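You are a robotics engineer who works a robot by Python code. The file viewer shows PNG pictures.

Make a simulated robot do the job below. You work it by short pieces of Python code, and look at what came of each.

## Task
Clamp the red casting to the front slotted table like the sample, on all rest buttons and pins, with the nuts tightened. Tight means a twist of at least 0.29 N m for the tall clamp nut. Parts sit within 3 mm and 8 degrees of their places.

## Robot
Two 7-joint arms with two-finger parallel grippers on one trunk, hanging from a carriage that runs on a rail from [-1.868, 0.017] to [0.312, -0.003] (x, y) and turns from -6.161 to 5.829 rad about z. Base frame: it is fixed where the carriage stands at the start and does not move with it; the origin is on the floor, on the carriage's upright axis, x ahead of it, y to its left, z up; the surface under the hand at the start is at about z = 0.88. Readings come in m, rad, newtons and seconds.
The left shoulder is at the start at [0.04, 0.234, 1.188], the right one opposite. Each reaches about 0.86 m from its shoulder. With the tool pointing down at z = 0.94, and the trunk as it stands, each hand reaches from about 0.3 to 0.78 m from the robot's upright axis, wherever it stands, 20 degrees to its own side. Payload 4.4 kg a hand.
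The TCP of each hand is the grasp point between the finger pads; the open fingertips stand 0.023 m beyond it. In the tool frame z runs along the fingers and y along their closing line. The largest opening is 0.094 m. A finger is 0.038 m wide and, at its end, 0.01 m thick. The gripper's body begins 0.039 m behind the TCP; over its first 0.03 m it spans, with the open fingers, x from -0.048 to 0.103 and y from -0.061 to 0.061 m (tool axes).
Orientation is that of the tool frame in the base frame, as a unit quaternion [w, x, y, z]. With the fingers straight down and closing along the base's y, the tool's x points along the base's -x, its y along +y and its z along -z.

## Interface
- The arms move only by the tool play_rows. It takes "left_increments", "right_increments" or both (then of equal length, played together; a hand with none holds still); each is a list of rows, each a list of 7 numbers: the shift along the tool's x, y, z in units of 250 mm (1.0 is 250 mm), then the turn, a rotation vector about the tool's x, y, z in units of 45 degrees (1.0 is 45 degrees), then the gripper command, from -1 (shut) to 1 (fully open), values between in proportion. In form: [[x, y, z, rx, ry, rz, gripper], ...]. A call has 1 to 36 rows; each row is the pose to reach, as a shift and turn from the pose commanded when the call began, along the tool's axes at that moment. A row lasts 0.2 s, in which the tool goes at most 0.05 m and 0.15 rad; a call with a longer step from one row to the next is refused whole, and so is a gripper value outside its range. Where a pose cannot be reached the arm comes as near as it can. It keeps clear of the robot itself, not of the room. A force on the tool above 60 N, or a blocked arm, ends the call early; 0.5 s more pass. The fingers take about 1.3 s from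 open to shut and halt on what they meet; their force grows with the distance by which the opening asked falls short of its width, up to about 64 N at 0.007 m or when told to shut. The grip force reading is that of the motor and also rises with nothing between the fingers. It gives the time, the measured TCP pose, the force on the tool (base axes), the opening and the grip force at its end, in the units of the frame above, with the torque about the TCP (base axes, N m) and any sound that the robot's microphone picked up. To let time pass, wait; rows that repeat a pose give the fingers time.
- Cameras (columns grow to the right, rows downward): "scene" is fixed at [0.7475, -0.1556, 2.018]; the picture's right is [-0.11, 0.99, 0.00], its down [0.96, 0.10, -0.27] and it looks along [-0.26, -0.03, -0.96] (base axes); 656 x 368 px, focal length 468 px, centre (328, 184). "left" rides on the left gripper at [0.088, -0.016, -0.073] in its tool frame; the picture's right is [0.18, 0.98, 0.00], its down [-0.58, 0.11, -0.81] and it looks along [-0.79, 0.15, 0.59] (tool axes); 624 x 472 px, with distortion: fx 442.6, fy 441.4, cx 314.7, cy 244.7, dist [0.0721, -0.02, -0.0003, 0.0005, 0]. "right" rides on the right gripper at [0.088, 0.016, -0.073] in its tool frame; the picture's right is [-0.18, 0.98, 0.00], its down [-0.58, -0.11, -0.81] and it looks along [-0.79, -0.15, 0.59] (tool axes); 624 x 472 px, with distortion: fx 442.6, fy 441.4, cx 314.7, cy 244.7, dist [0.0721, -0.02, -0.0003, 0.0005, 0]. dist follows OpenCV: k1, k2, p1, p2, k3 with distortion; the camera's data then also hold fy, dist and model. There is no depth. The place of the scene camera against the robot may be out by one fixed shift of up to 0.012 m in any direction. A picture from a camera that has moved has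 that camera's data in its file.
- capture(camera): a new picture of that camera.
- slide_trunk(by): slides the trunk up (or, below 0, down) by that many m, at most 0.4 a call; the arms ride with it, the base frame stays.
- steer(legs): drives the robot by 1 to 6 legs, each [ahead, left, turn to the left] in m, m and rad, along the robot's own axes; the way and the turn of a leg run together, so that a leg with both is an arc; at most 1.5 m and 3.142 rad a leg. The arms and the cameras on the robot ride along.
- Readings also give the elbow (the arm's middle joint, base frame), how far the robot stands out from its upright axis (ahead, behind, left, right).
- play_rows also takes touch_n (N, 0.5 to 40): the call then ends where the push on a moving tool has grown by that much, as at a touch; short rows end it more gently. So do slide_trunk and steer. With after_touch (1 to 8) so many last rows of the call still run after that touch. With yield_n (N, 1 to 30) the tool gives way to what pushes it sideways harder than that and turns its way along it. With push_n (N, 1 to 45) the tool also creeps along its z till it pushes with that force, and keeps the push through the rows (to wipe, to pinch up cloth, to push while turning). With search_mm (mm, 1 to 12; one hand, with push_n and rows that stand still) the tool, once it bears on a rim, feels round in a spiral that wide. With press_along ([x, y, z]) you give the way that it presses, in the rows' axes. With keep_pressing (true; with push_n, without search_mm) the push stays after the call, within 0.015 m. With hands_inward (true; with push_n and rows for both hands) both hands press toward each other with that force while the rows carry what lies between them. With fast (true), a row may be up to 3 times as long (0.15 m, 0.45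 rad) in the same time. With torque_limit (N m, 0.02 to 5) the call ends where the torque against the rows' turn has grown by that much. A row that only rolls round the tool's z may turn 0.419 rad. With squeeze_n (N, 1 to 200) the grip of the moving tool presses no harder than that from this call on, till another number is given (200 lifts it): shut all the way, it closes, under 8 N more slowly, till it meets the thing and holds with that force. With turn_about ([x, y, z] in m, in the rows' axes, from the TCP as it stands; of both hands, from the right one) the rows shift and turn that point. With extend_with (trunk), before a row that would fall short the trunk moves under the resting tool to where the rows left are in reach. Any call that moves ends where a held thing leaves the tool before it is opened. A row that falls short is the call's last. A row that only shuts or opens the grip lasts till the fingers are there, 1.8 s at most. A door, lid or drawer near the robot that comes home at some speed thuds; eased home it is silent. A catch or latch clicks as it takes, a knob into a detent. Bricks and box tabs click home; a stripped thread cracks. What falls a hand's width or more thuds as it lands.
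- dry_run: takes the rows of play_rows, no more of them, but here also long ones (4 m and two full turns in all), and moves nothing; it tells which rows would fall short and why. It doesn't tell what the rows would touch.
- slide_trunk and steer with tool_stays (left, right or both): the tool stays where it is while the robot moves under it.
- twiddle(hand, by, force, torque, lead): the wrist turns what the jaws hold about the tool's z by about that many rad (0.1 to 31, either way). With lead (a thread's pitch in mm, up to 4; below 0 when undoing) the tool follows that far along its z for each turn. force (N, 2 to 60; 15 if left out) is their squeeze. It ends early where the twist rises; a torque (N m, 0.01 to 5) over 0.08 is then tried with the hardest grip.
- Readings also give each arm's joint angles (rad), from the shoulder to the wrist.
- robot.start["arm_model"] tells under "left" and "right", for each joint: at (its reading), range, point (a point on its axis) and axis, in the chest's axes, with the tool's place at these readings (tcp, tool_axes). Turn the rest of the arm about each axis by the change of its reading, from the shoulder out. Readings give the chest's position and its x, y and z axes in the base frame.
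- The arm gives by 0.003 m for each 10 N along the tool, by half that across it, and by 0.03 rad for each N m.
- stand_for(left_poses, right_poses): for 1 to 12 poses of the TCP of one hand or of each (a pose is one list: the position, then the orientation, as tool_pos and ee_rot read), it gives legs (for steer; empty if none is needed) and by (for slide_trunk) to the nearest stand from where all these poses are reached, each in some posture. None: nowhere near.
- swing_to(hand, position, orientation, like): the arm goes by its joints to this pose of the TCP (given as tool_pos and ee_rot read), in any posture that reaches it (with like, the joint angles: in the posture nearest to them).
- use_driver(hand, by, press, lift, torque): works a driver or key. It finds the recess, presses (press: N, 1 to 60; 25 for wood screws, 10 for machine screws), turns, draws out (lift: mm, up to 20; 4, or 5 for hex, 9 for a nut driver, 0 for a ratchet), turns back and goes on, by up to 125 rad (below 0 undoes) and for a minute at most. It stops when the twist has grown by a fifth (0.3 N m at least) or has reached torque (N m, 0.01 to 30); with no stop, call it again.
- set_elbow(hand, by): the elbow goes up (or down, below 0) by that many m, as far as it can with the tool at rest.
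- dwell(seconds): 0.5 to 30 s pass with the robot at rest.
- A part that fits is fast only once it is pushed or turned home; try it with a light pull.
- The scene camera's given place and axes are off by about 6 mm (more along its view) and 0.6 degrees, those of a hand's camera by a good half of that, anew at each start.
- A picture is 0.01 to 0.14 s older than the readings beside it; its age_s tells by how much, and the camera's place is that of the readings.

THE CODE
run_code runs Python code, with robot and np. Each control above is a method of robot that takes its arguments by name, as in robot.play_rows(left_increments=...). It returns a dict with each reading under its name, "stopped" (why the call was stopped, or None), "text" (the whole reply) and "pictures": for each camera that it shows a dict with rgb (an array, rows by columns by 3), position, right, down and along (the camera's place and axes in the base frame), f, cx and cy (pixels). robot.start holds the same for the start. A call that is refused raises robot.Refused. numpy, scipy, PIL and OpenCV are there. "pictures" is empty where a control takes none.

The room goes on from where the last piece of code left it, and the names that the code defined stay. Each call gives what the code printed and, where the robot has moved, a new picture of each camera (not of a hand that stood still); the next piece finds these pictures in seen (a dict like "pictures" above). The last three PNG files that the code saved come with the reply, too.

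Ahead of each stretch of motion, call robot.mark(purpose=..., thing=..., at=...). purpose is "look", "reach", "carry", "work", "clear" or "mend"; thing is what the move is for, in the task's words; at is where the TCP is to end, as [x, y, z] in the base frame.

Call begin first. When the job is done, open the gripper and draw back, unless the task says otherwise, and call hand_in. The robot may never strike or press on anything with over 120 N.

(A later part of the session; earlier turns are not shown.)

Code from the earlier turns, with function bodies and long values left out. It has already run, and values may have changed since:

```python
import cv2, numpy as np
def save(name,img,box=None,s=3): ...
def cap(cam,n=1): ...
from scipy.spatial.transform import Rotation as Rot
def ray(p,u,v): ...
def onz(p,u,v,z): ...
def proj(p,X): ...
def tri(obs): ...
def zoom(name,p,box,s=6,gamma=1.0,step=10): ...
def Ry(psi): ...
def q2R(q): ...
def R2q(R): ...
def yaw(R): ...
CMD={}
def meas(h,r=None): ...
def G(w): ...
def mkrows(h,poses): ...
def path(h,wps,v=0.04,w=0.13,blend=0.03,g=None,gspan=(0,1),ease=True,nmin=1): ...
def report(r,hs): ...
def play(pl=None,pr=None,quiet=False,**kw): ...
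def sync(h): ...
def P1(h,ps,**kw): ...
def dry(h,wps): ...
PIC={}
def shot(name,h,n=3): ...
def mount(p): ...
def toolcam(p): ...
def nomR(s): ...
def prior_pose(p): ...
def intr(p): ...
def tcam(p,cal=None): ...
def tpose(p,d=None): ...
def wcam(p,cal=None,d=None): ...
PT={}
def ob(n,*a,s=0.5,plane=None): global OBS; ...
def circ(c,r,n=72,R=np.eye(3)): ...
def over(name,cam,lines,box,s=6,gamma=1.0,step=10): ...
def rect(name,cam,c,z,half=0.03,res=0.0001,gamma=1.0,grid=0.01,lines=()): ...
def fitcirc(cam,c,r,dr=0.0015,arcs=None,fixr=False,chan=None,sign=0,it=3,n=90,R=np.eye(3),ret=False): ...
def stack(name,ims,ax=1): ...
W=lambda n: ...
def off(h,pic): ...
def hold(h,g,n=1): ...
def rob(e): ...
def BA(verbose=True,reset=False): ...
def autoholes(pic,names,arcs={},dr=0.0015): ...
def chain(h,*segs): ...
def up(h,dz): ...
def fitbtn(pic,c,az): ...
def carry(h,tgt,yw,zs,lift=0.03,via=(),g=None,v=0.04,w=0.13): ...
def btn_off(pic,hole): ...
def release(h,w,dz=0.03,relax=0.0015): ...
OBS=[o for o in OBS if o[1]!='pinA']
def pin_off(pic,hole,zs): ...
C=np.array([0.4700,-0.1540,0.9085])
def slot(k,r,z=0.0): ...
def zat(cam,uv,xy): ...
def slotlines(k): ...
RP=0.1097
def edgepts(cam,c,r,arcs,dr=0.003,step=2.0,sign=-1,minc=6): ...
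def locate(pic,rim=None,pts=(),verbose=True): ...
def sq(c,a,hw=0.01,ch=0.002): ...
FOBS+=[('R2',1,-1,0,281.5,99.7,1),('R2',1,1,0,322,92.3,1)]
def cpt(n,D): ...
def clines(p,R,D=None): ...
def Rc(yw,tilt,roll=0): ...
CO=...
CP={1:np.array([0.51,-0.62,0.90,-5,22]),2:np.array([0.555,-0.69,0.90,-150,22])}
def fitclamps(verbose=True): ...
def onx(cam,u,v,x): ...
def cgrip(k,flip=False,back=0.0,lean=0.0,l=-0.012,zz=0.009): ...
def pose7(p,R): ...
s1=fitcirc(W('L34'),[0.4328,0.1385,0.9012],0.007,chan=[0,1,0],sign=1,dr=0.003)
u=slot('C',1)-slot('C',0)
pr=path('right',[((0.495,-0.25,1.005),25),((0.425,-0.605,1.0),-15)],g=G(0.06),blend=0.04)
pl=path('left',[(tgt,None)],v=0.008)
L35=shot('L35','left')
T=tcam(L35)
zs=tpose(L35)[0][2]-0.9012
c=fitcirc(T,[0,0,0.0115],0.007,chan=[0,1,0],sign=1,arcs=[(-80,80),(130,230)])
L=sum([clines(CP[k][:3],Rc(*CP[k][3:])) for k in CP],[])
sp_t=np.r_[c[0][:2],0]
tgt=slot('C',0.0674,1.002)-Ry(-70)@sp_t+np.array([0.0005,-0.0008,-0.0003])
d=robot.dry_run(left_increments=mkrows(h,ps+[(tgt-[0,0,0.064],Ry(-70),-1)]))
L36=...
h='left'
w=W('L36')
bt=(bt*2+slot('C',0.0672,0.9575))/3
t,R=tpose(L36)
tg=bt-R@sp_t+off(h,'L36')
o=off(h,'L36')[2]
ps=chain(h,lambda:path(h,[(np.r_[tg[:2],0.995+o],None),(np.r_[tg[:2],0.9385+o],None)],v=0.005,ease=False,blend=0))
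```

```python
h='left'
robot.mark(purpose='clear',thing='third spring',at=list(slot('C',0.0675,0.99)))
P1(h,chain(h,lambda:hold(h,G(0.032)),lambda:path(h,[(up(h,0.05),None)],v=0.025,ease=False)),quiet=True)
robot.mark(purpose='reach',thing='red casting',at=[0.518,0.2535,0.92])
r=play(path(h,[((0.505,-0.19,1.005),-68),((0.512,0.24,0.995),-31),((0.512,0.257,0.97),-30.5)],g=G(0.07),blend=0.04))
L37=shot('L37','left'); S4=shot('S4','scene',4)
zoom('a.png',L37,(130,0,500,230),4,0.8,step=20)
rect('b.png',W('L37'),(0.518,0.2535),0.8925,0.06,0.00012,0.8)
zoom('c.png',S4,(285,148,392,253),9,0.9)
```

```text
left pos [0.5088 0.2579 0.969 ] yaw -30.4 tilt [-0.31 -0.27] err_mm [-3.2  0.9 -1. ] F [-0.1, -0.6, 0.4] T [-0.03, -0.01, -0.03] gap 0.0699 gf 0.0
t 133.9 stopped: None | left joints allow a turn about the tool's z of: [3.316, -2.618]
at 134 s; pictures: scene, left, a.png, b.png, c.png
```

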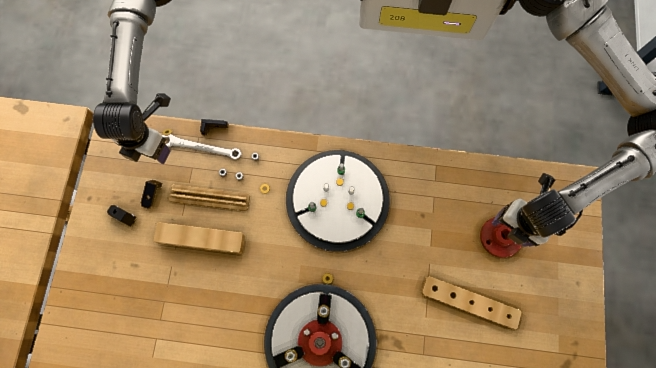

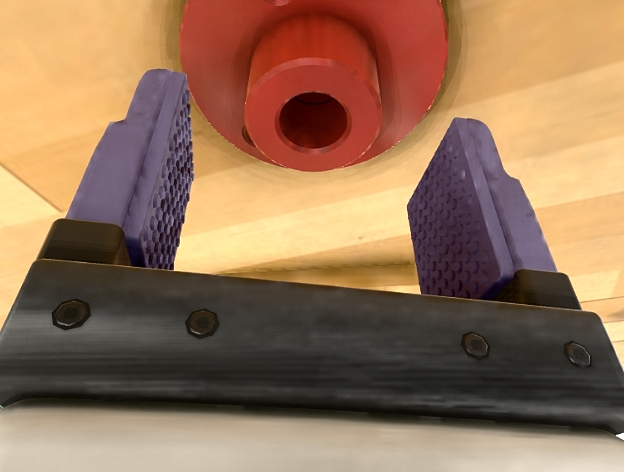

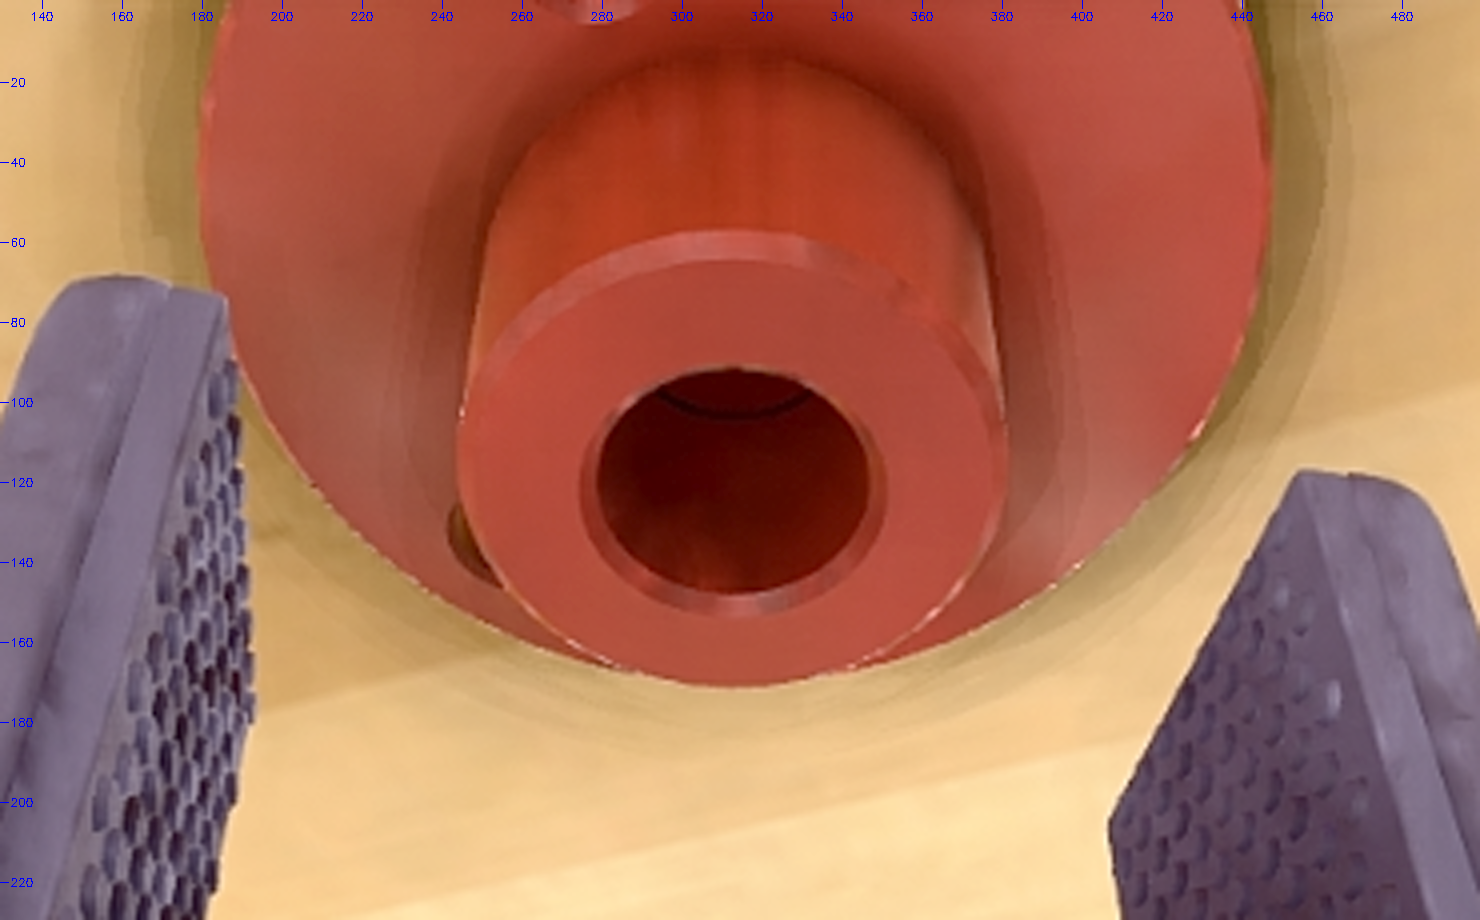

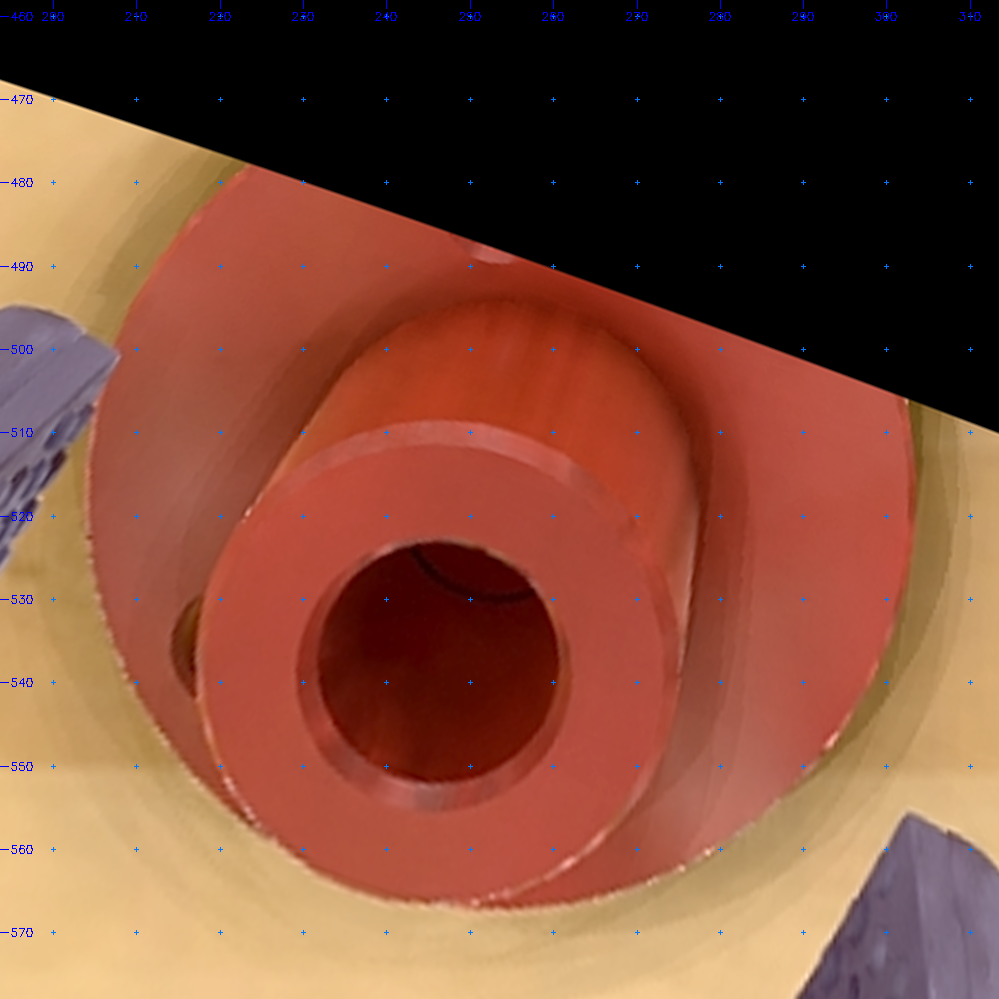

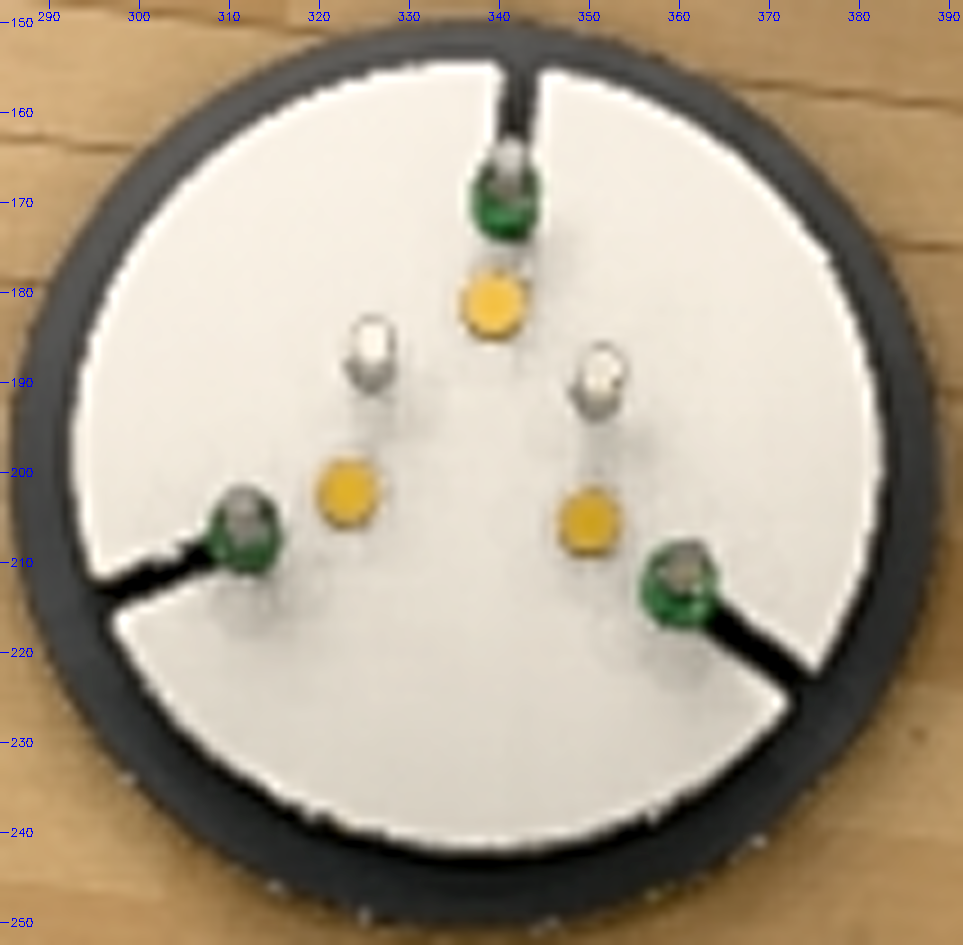

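```python
h='left'; w=W('L37')
fl=fitcirc(w,[0.5175,0.2538,0.892],0.0497,chan=[0,1,0],sign=1,arcs=[(-130,-118),(-75,-45),(0,90)]); print(fl)
for z in(0.918,0.920,0.922): print(z,fitcirc(w,[0.5175,0.2538,z],0.012,dr=0.003,chan=[1,0,0],sign=1))
tgt=np.r_[fl[0][:2],0.9195]+off(h,'L37')
r=play(chain(h,lambda:path(h,[(tgt+[0,0,0.025],-30.5),(tgt,-30.5)],v=0.018,g=G(0.062),blend=0.01),lambda:hold(h,-1)),squeeze_n=200)
L38=shot('L38','left')
zoom('a.png',L38,(130,0,500,290),4,0.8,step=20)
```

```text
(array([0.5176, 0.2536, 0.892 ]), np.float64(0.049950371016358214), np.float64(0.00015984444373182138))
0.918 (array([0.5188, 0.2532, 0.918 ]), np.float64(0.012120913830395827), np.float64(2.693066991627923e-05))
0.92 (array([0.5173, 0.2538, 0.92  ]), np.float64(0.011932727857593696), np.float64(2.649763630176681e-05))
0.922 (array([0.5158, 0.2544, 0.922 ]), np.float64(0.011744541275634157), np.float64(2.6056125691181417e-05))
left pos [0.5167 0.2537 0.9204] yaw -30.4 tilt [ 0.05 -0.25] err_mm [-4.4  0.7 -0.3] F [-1.1, 0.4, -0.7] T [0.01, 0.0, 0.01] gap 0.0478 gf 63.7
t 136.3 stopped: None | left joints allow a turn about the tool's z of: [3.316, -2.618]
at 136 s; pictures: scene, left, a.png
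```

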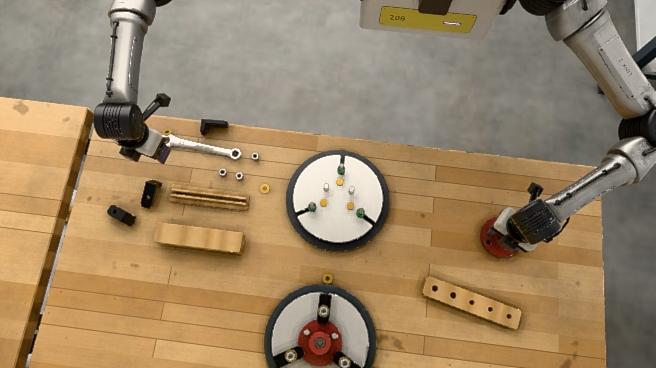

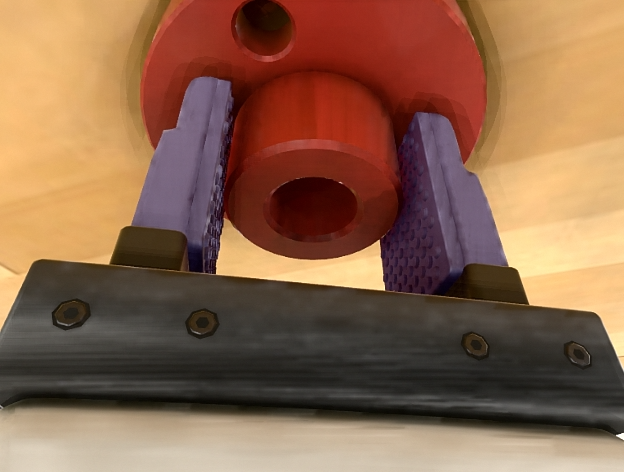

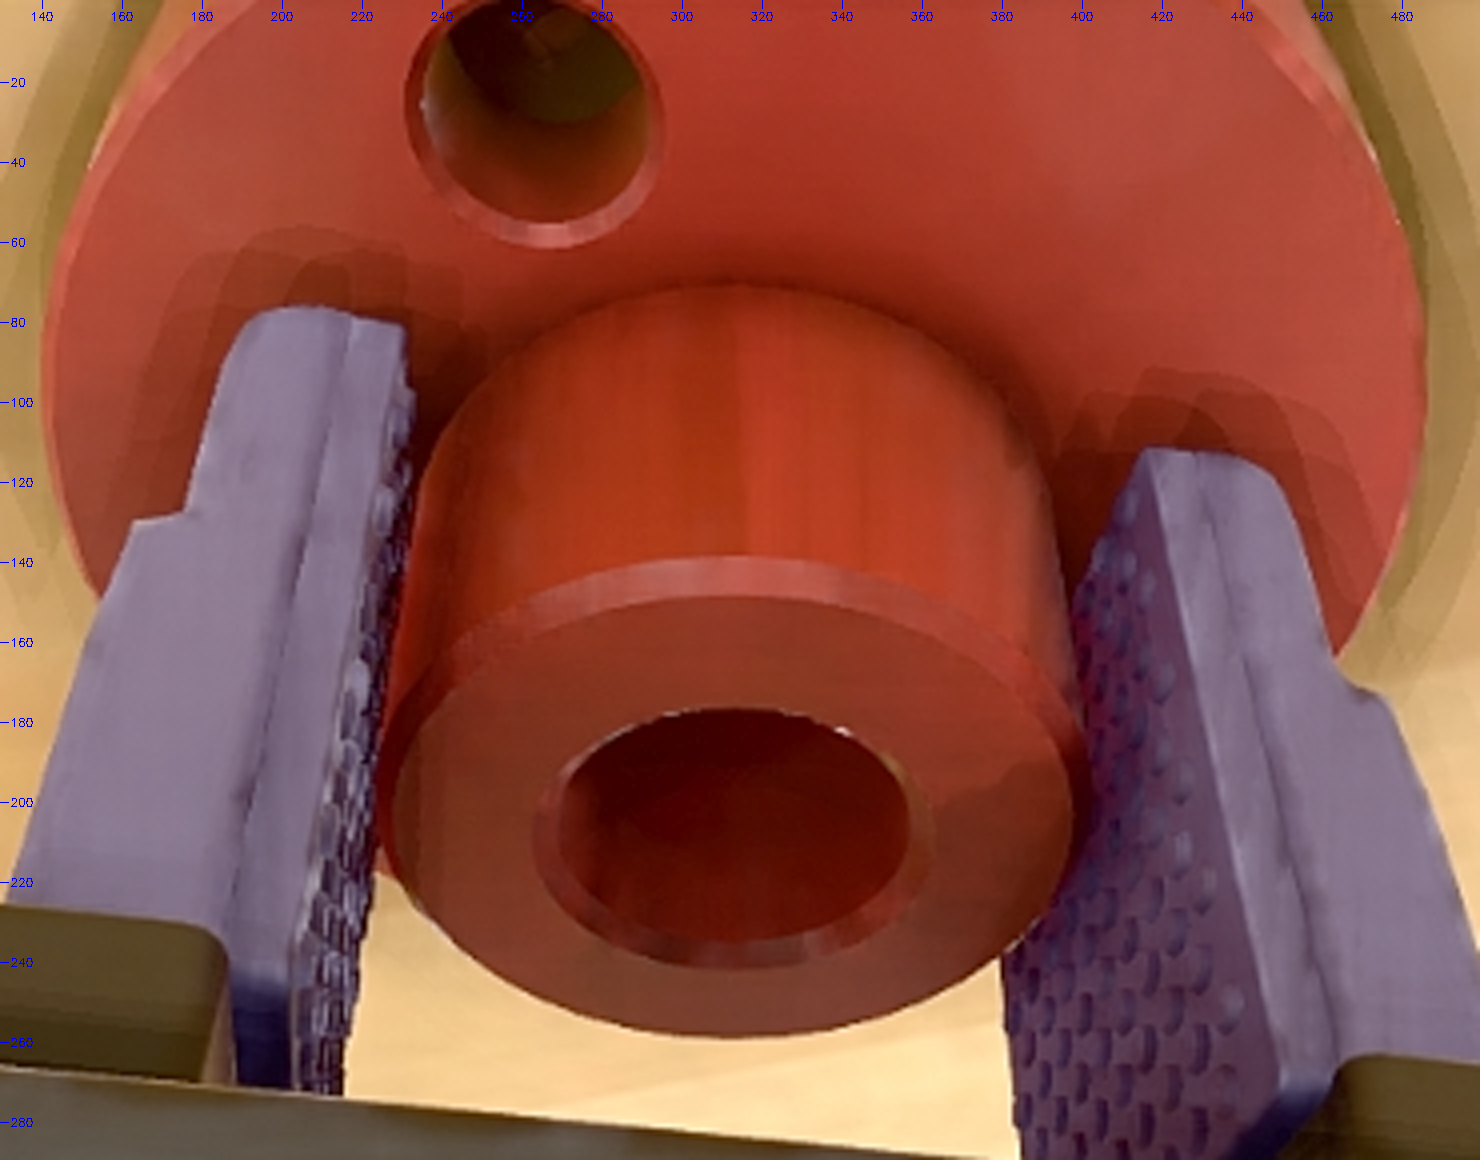

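```python
h='left'
def castfit(pic):
    T=tcam(PIC[pic])
    for z in(0.0275,0.0285,0.0295): 
        f=fitcirc(T,[0,0,z],0.05,dr=0.002,chan=[1,-1,0],sign=-1,arcs=[(-110,-55),(40,85)]); print(z,f)
    hb=fitcirc(T,[0,0,0.0272],0.0243,arcs=[(-45,45)],chan=[1,0,0],sign=0,fixr=True); ho=fitcirc(T,[0.031,-0.018,0.0282],0.007,dr=0.0012,arcs=[(70,270)],chan=[1,0,0],sign=1); print(hb,ho)
    return T,hb,ho
T,hb,ho=castfit('L38'); print(tpose(L38)[0])
print(fitcirc(T,[0,0,0.0],0.012,dr=0.002,chan=[1,0,0],sign=1))
over('a.png',T,[circ([0,0,0.0285],0.05),circ(hb[0],hb[1]),circ(ho[0],ho[1])],(130,0,500,290),4,0.8,step=20)
```

```text
0.0275 (array([ 0.0003, -0.0002,  0.0275]), np.float64(0.049605003425635105), np.float64(3.297459723369464e-05))
0.0285 (array([-0.0005, -0.0001,  0.0285]), np.float64(0.05007592159206058), np.float64(3.2700139879486556e-05))
0.0295 (array([-0.0013,  0.0001,  0.0295]), np.float64(0.05054652636050449), np.float64(3.4338425739972867e-05))
(array([-0.001 ,  0.0001,  0.0272]), 0.0243, np.float64(8.833477988119155e-05)) (array([ 0.0308, -0.0177,  0.0282]), np.float64(0.006582752781356361), np.float64(3.51699525492446e-05))
[0.5175 0.2537 0.9209]
(array([ 0.0006, -0.0002,  0.    ]), np.float64(0.01182566977165791), np.float64(4.717152310284873e-05))
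at 136 s; pictures: a.png
```

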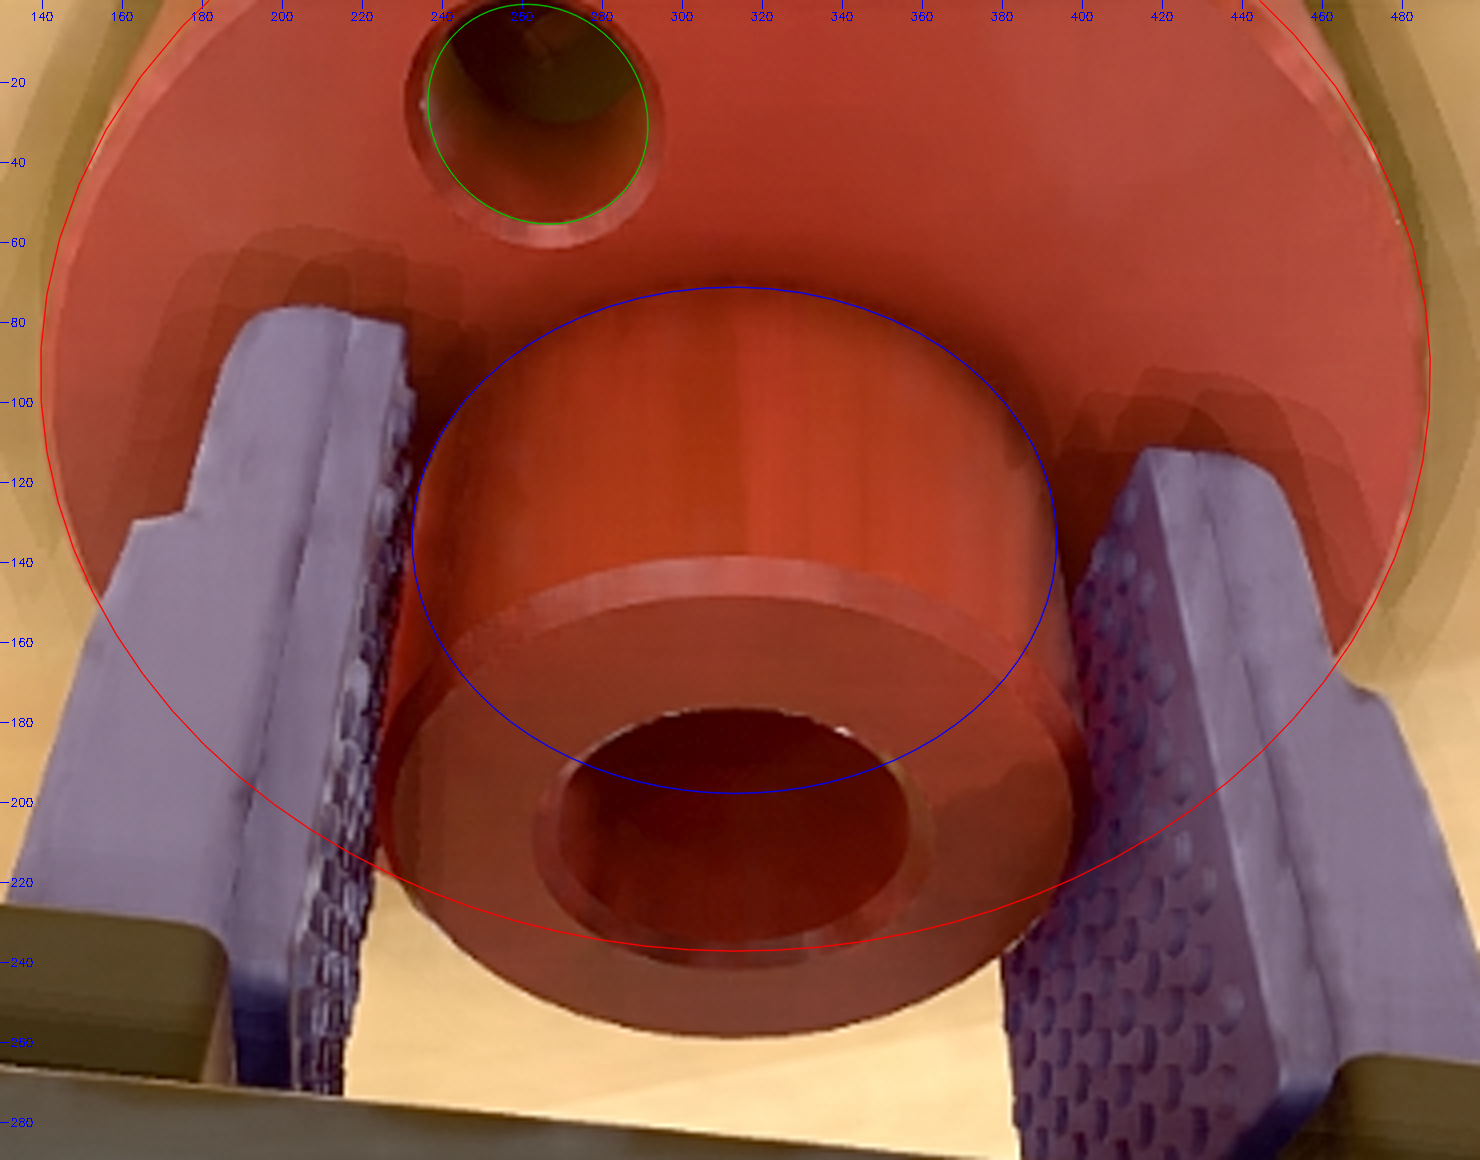

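```python
h='left'
robot.mark(purpose='carry',thing='red casting',at=[0.47,-0.154,0.957])
tgt=np.array([C[0],C[1]+0.0004,0.990])+np.array([0.001,0,0])
ps=chain(h,lambda:path(h,[(up(h,0.02),None)],v=0.015,ease=False),lambda:path(h,[((0.518,0.24,1.025),-32),((tgt[0],tgt[1]+0.002,1.025),-89.9)],v=0.035,blend=0.05),lambda:path(h,[(tgt,-89.9)],v=0.014))
r=play(ps)
L39=shot('L39','left')
for a in range(-180,180,15): print(a,np.round(proj(W('L39'),C+RP*np.array([np.cos(np.radians(a)),np.sin(np.radians(a)),0]))),end='; ')
over('a.png',W('L39'),[circ(C,RP,200)],(0,0,624,290),2.5,0.8,step=20)
```

```text
left pos [ 0.4689 -0.1535  0.9901] yaw -89.5 tilt [-0.24  0.08] err_mm [-2.1  0.1  0.1] F [0.0, -0.7, -10.2] T [0.01, -0.02, 0.0] gap 0.0478 gf 64.3
t 141.6 stopped: None | left joints allow a turn about the tool's z of: [2.793, -3.142]
-180 [-15. -25.]; -165 [28. 58.]; -150 [ 77. 119.]; -135 [128. 164.]; -120 [179. 194.]; -105 [229. 214.]; -90 [279. 224.]; -75 [329. 226.]; -60 [379. 220.]; -45 [429. 205.]; -30 [480. 180.]; -15 [532. 142.]; 0 [582.  89.]; 15 [629.  17.]; 30 [666. -80.]; 45 [ 680. -201.]; 60 [ 654. -337.]; 75 [ 572. -463.]; 90 [ 436. -545.]; 105 [ 273. -561.]; 120 [ 120. -508.]; 135 [  11. -398.]; 150 [ -40. -262.]; 165 [ -42. -132.];
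at 142 s; pictures: scene, left, a.png
```

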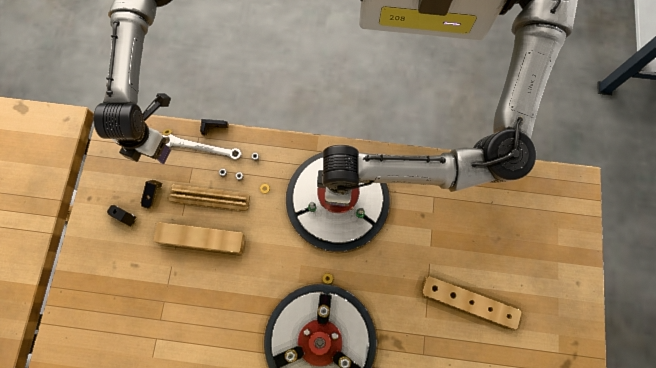

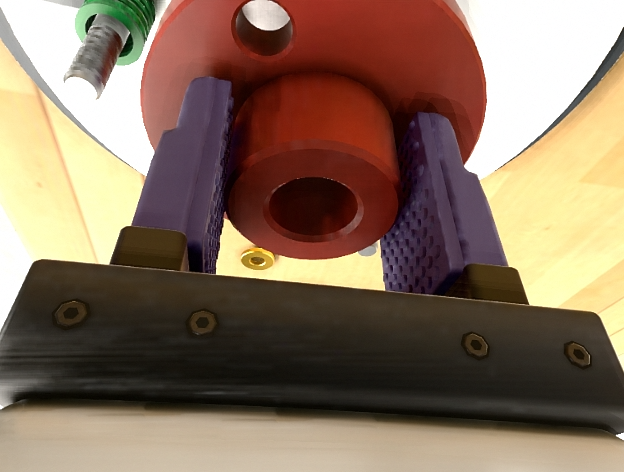

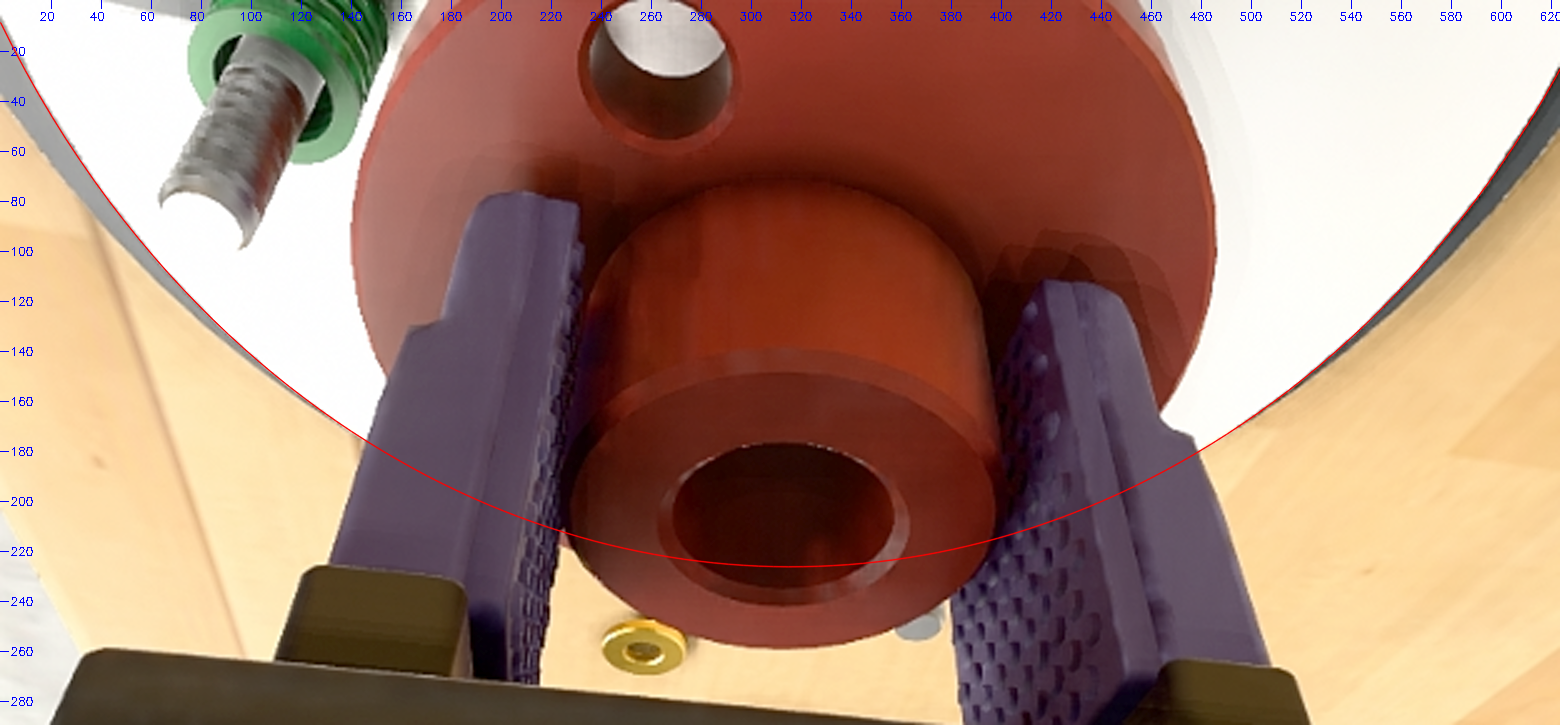

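```python
h='left'
locate('L39',[(-171,-134),(-27,14)],[('w1',257,260.7,1.5)])
t,R=tpose(L39); print('yaw',yaw(R),'tilt',np.degrees(R[:2,2]),PT['pL'],PT['pR'])
cc=t+R@np.array([-0.0004,-0.0001,0.04]); hh=t+R@np.array([0.0308,-0.0177,0.04])
ang=np.degrees(np.arctan2(*(hh-cc)[1::-1])); print(cc,hh,ang)
Cp=np.array([0.4699,-0.1539]); dy=119.5-ang
d=np.r_[Cp-cc[:2],0]; c=CMD[h]['p']+d; Rn=Rot.from_euler('z',dy,degrees=True).as_matrix()@CMD[h]['R']; print(d,dy)
dz=t[2]-0.9568+0.004
ps=path(h,[(c+[0,0,-0.005],Rn),(c+[0,0,-dz],Rn)],v=0.004,ease=False,blend=0)
r=play(ps,touch_n=10)
```

```text
L39 d [-0.1  0.5  0.4  0.4 -0.2 -0. ] n 39 rim rms mm 0.14 pts [ 0.1 -1. ] tcp [ 0.4693 -0.1535  0.9909]
yaw -89.53253083261961 tilt [-0.1026  0.0134] [ 0.452  -0.1226  0.9085] [ 0.4515 -0.1849  0.9085]
[ 0.4691 -0.1538  0.9509] [ 0.4513 -0.1228  0.9509] 119.89489321827718
[ 0.0008 -0.0001  0.    ] -0.3948932182771756
left pos [ 0.4703 -0.1533  0.9576] yaw -90.0 tilt [-0.16 -0.16] err_mm [-1.5  0.4  5.7] F [0.8, -0.7, -7.9] T [-0.05, 0.01, 0.0] gap 0.0478 gf 64.0
t 144.4 stopped: stopped in row 10 (left hand): the force on the tool changed by as much as was asked; the commanded pose now lies on the row's line, as far along as the tool got | left joints allow a turn about the tool's z of: [2.793, -3.316] / stopped in row 10 (left hand): the force on the tool changed by as much as was asked; the commanded pose now lies on the row's line, as far along as the tool got
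at 144 s; pictures: scene, left
```

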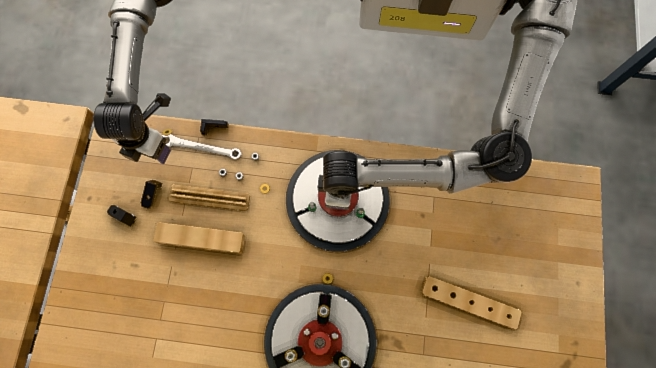

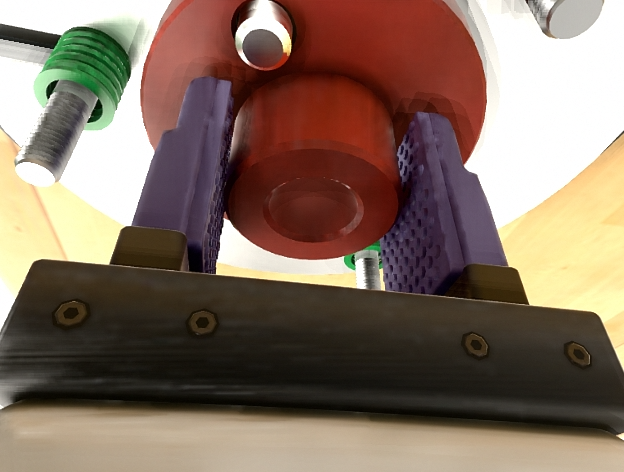

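```python
h='left'
L40=shot('L40','left')
robot.mark(purpose='clear',thing='red casting',at=[0.36,0.17,1.06])
P1(h,chain(h,lambda:[(up(h,-0.002),CMD[h]['R'],-1)],lambda:hold(h,G(0.062)),lambda:path(h,[(up(h,0.04),None)],v=0.02,ease=False)),quiet=True)
L41=shot('L41','left')
r=play(path(h,[((0.465,-0.13,1.02),-85),((0.37,0.20,1.06),-45)],blend=0.04,g=G(0.07)))
S5=shot('S5','scene',6)
stack('a.png',[zoom(None,S5,(285,148,392,253),7,0.9),zoom(None,S5,(266,280,373,368),7,0.9)])
zoom('b.png',L41,(0,0,624,290),2.5,0.8,step=20)
```

```text
left pos [0.3697 0.1993 1.0603] yaw -45.0 tilt [ 0.47 -0.07] err_mm [-0.3 -0.7  0.3] F [0.4, -0.2, 0.1] T [0.02, 0.01, -0.04] gap 0.0707 gf 0.2
t 149.2 stopped: None | left joints allow a turn about the tool's z of: [3.491, -2.269]
at 149 s; pictures: scene, left, a.png, b.png
```

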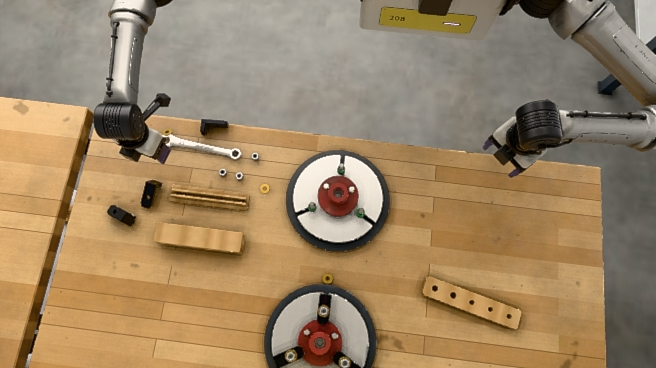

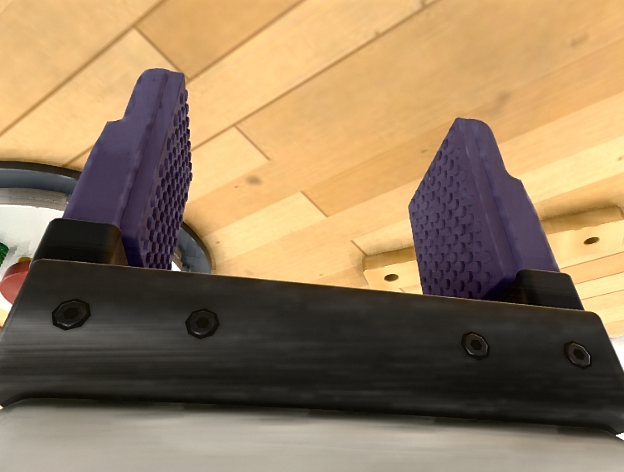

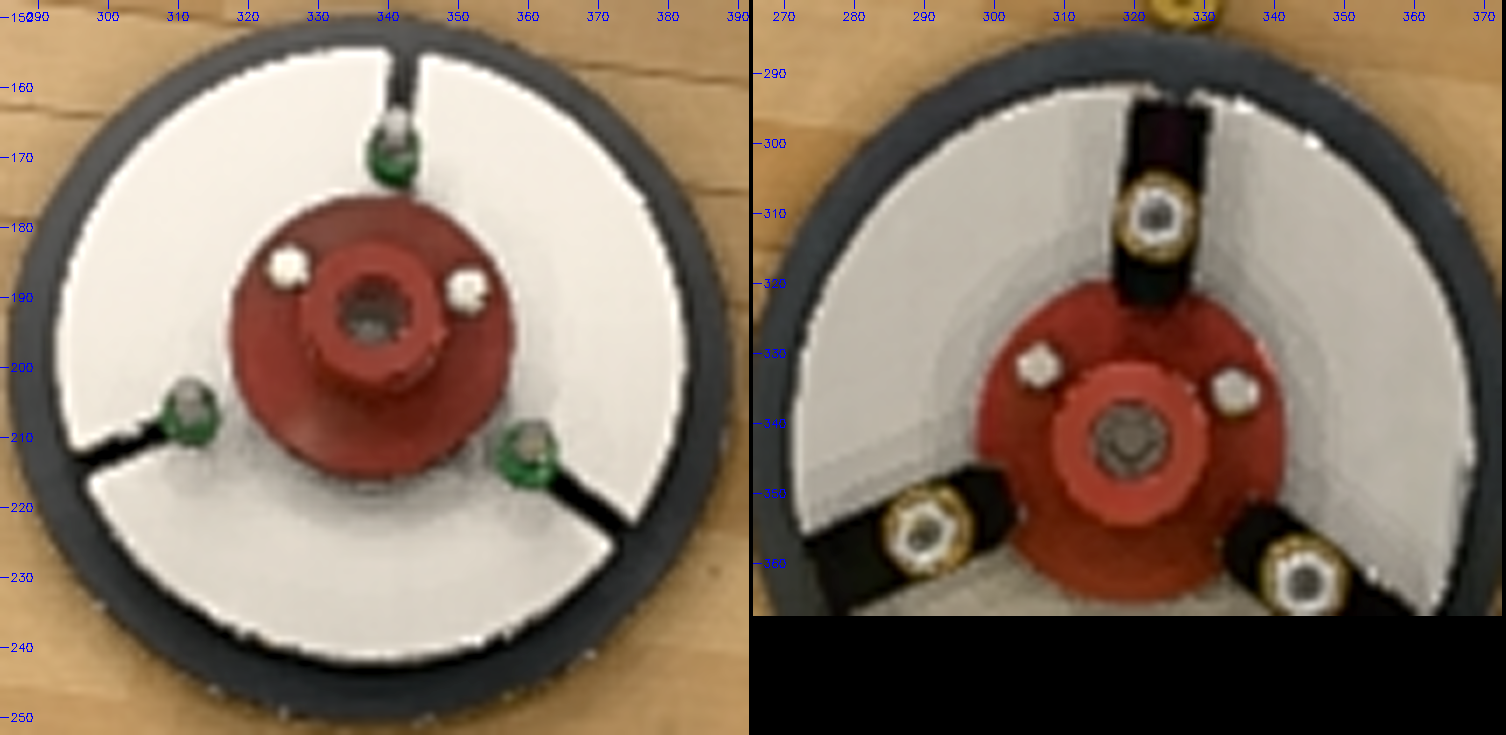

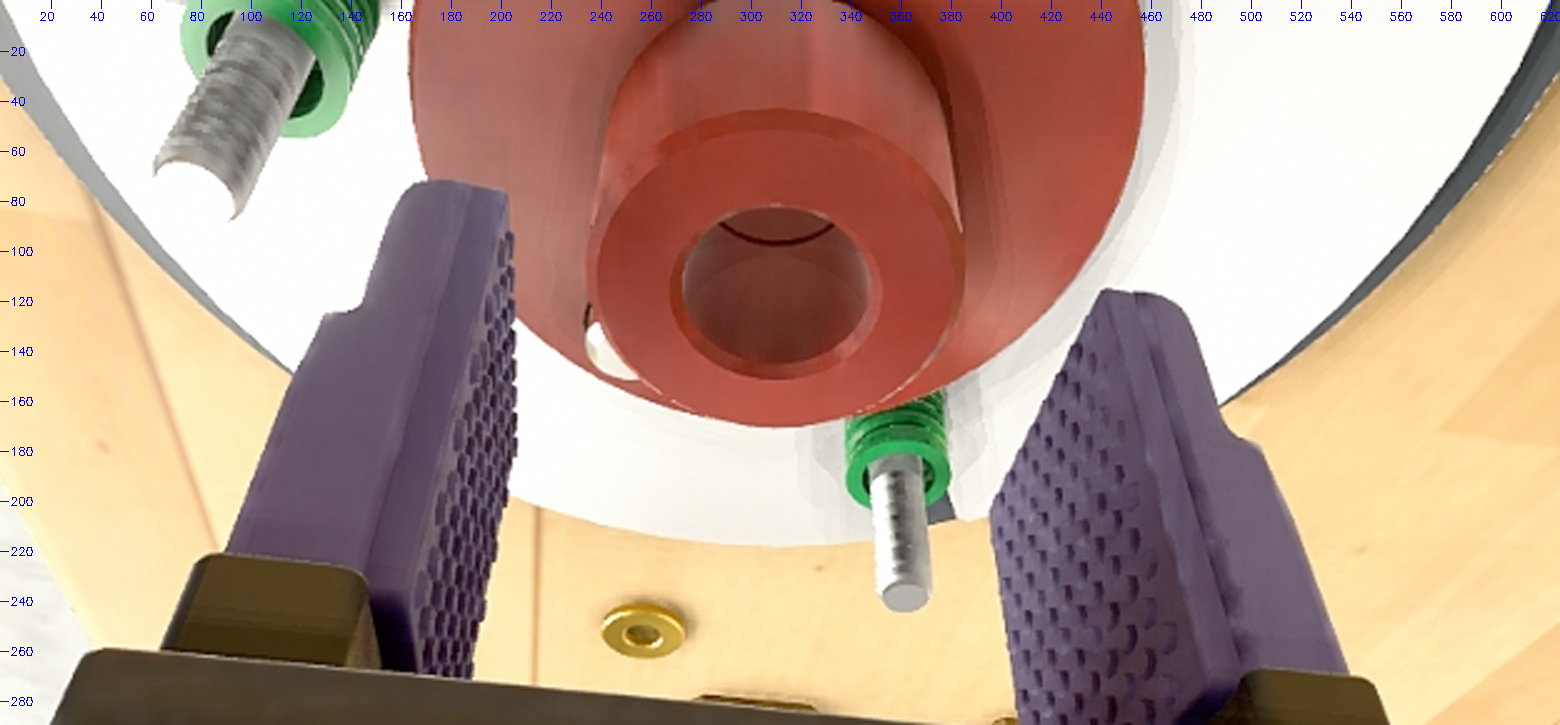

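```python
ob('c1o',('R0',74,52),('R5',357.3,195),('S3',147.5,196.3),s=0.7)
ob('c2o',('R0',29.5,113.5),('R5',284,264.5),('S3',114.3,211),s=0.7)
ob('c1hL',('R0',69.5,18.5),('R5',379,168.3),s=1);ob('c1hR',('R0',25.3,13.5),('R5',323.3,176.7),s=1)
ob('spR',('R0',39,55),('R5',296,197),('S3',131.8,200.3),s=1.5,plane='table')
ob('jR1',('R0',206.5,56),('S3',181.7,215),plane='table',s=1)
ob('jR2',('R0',252,169.5),('S3',171,276) ,plane='table',s=3)
OBS=[o for o in OBS if o[1]!='jR2']
FOBS+=[('R5',1,-1,0,187.8,114.2,1),('R5',1,1,0,424.3,75,1),('R5',-1,-1,0,233.7,206,1.5)]
ob('n2',('L36',75,217.7),('S3',238.7,175.2),s=0.7);ob('n1',('L36',59,249.3),('S3',222,171.6),s=0.7); ob('w1',('L36',142,152.7),('L41',257,253.5),s=1)
BA()
CO[1]+=[('R5','htR',323.3,176.7),('R5','htL',379,168.3),('R5','hbR',317,112),('R5','hbL',372,103),('R5','oL',357.3,195),('R5','ntR',346,208.5),('R5','ntL',374,205.5),('R5','ctL',381.3,200),('R5','ctR',336.5,205.5)]
CO[2]+=[('R5','oL',284,264.5),('R5','ntR',248,243.7),('R5','nbR',254.5,233.7),('R5','htR',333.3,270),('R5','hbR',353,233.5),('R5','hiR',339,229),('R5','hjR',326,252),('R5','ntL',253,258)]
fitclamps()
for k in('n1','n2','w1','w2'): print(k,PT[k])
ws=W('S3')
print('edge',[onz(ws,*uv,0.8805) for uv in((100,108.5),(150,114),(198,119),(232,123),(262,126.5))])
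rect('a.png',ws,(0.34,-0.5),0.9065,0.05,0.0001,0.6)
rect('b.png',ws,(0.35,-0.61),0.884,0.04,0.0001,0.9)
```

```text
left [ 1.  -0.  -4.9  0.1 -1.8  0.4] sd [0.3 0.3 0.4 1.5 1.8 1.5]
right [-1.2 -0.3 -2.7 -3.9  1.3 -0.6] sd [0.4 0.4 0.5 2.6 2.7 2.2]
scene [-0.5 11.4  9.7 -1.  -0.   7. ] sd [6.2 5.1 2.1 4.2 5.4 2. ]
pad [ 0.0009 -0.023 ] {'plate': (0.9085, 0.0004), 'table': (0.8806, 0.0005)}
L0 rms 0.30 d [-0.1  0.1 -0.2  0.1  0.3 -0.1] []
L1 rms 0.22 d [ 0.4 -0.   0.7  0.2 -0.1 -0.5] []
L2 rms 0.27 d [-0.4 -0.  -0.3  0.3  0.2  0.2] []
S1 rms 0.35 d [0. 0. 0. 0. 0. 0.] []
L4 rms 0.17 d [ 0.5 -0.2 -0.2  0.  -0.1 -0.5] []
L3 rms 0.06 d [ 0.5  0.2 -0.   0.  -0.   0.1] []
L5 rms 0.70 d [ 0.4 -0.3  0.3  1.1 -0.5 -0.3] [('w1', [0.1, -2.9])]
L6 rms 0.11 d [ 0.  -0.4 -0.5 -0.5  0.4  0.1] []
L7 rms 0.29 d [-0.3  0.2 -0.1 -0.5  0.2  0.6] []
L9 rms 0.13 d [ 0.2  0.2  0.4  0.  -0.  -0. ] []
L10 rms 0.79 d [-1.1 -0.   0.4 -0.5 -0.2  0.1] [('w1', [0.1, 1.8])]
L13 rms 0.19 d [ 0.3  0.5  0.6 -0.   0.1  0.3] []
L14 rms 0.27 d [-0.5 -0.8 -0.1 -0.2  0.2 -0.4] []
L16 rms 0.36 d [-0.   0.1 -0.3  0.   0.3  0.3] []
L17 rms 0.05 d [ 0.5  0.3 -0.   0.1 -0.1  0.1] []
L19 rms 0.46 d [-0.5 -0.6  0.2 -0.4 -0.3  0.1] [('w1', [0.1, 1.3])]
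L20 rms 0.29 d [ 0.2 -0.2 -0.1 -0.1  0.2  0.2] []
R1 rms 0.37 d [ 0.1  0.5 -0.1  0.   0.3 -0.2] []
R0 rms 0.27 d [-0.   0.2 -0.2  0.3  0.1  0.1] []
R5 rms 0.23 d [-0.   0.1  0.1 -0.  -0.1 -0. ] []
S3 rms 0.30 d [0. 0. 0. 0. 0. 0.] []
L36 rms 0.17 d [-0.3 -0.  -0.   0.   0.1 -0.1] []
L41 rms 0.29 d [ 0.1  0.1 -0.2  0.1 -0.1  0.1] []
finger res [[-0.3, 0.3], [0.2, -0.3], [-0.3, 1.7], [1.5, -2.7], [0.5, -0.4], [0.0, -0.4], [-1.2, 4.2], [-0.2, -0.2], [0.4, -0.3], [-0.4, -0.1], [-0.2, 0.0], [0.9, 1.0], [-2.0, -0.2], [0.2, -0.5], [0.2, -0.4], [0.5, 2.6], [-0.3, -0.4], [-0.4, 0.4], [-0.4, -0.2], [0.3, 0.1], [0.8, 1.0]]
{'Ln': 27.2, 'Lh': 37.8, 'Wd': 13.4, 'T': 11.0, 'Lc': 18.2, 'Wn': 8.6, 'H': 21.9, 'Hl': 10.0} {1: array([  0.5226,  -0.6238,   0.9026, -14.5388,  25.9975]), 2: array([   0.5674,   -0.695 ,    0.9022, -111.1975,   25.3739])} [(1, 'S3', 'ntR', [-2.6, -1.4]), (1, 'S3', 'ntL', [-1.6, 0.3]), (2, 'S3', 'htR', [1.4, -1.2])]
n1 [ 0.4337 -0.4524  0.8925]
n2 [ 0.4385 -0.4086  0.8927]
w1 [ 0.4622 -0.3394  0.8836]
w2 [ 0.6659 -0.157   0.8834]
edge [array([ 0.2952, -0.8091,  0.8805]), array([ 0.2954, -0.6734,  0.8805]), array([ 0.2948, -0.5442,  0.8805]), array([ 0.2957, -0.4529,  0.8805]), array([ 0.2963, -0.3728,  0.8805])]
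at 149 s; pictures: a.png, b.png
```

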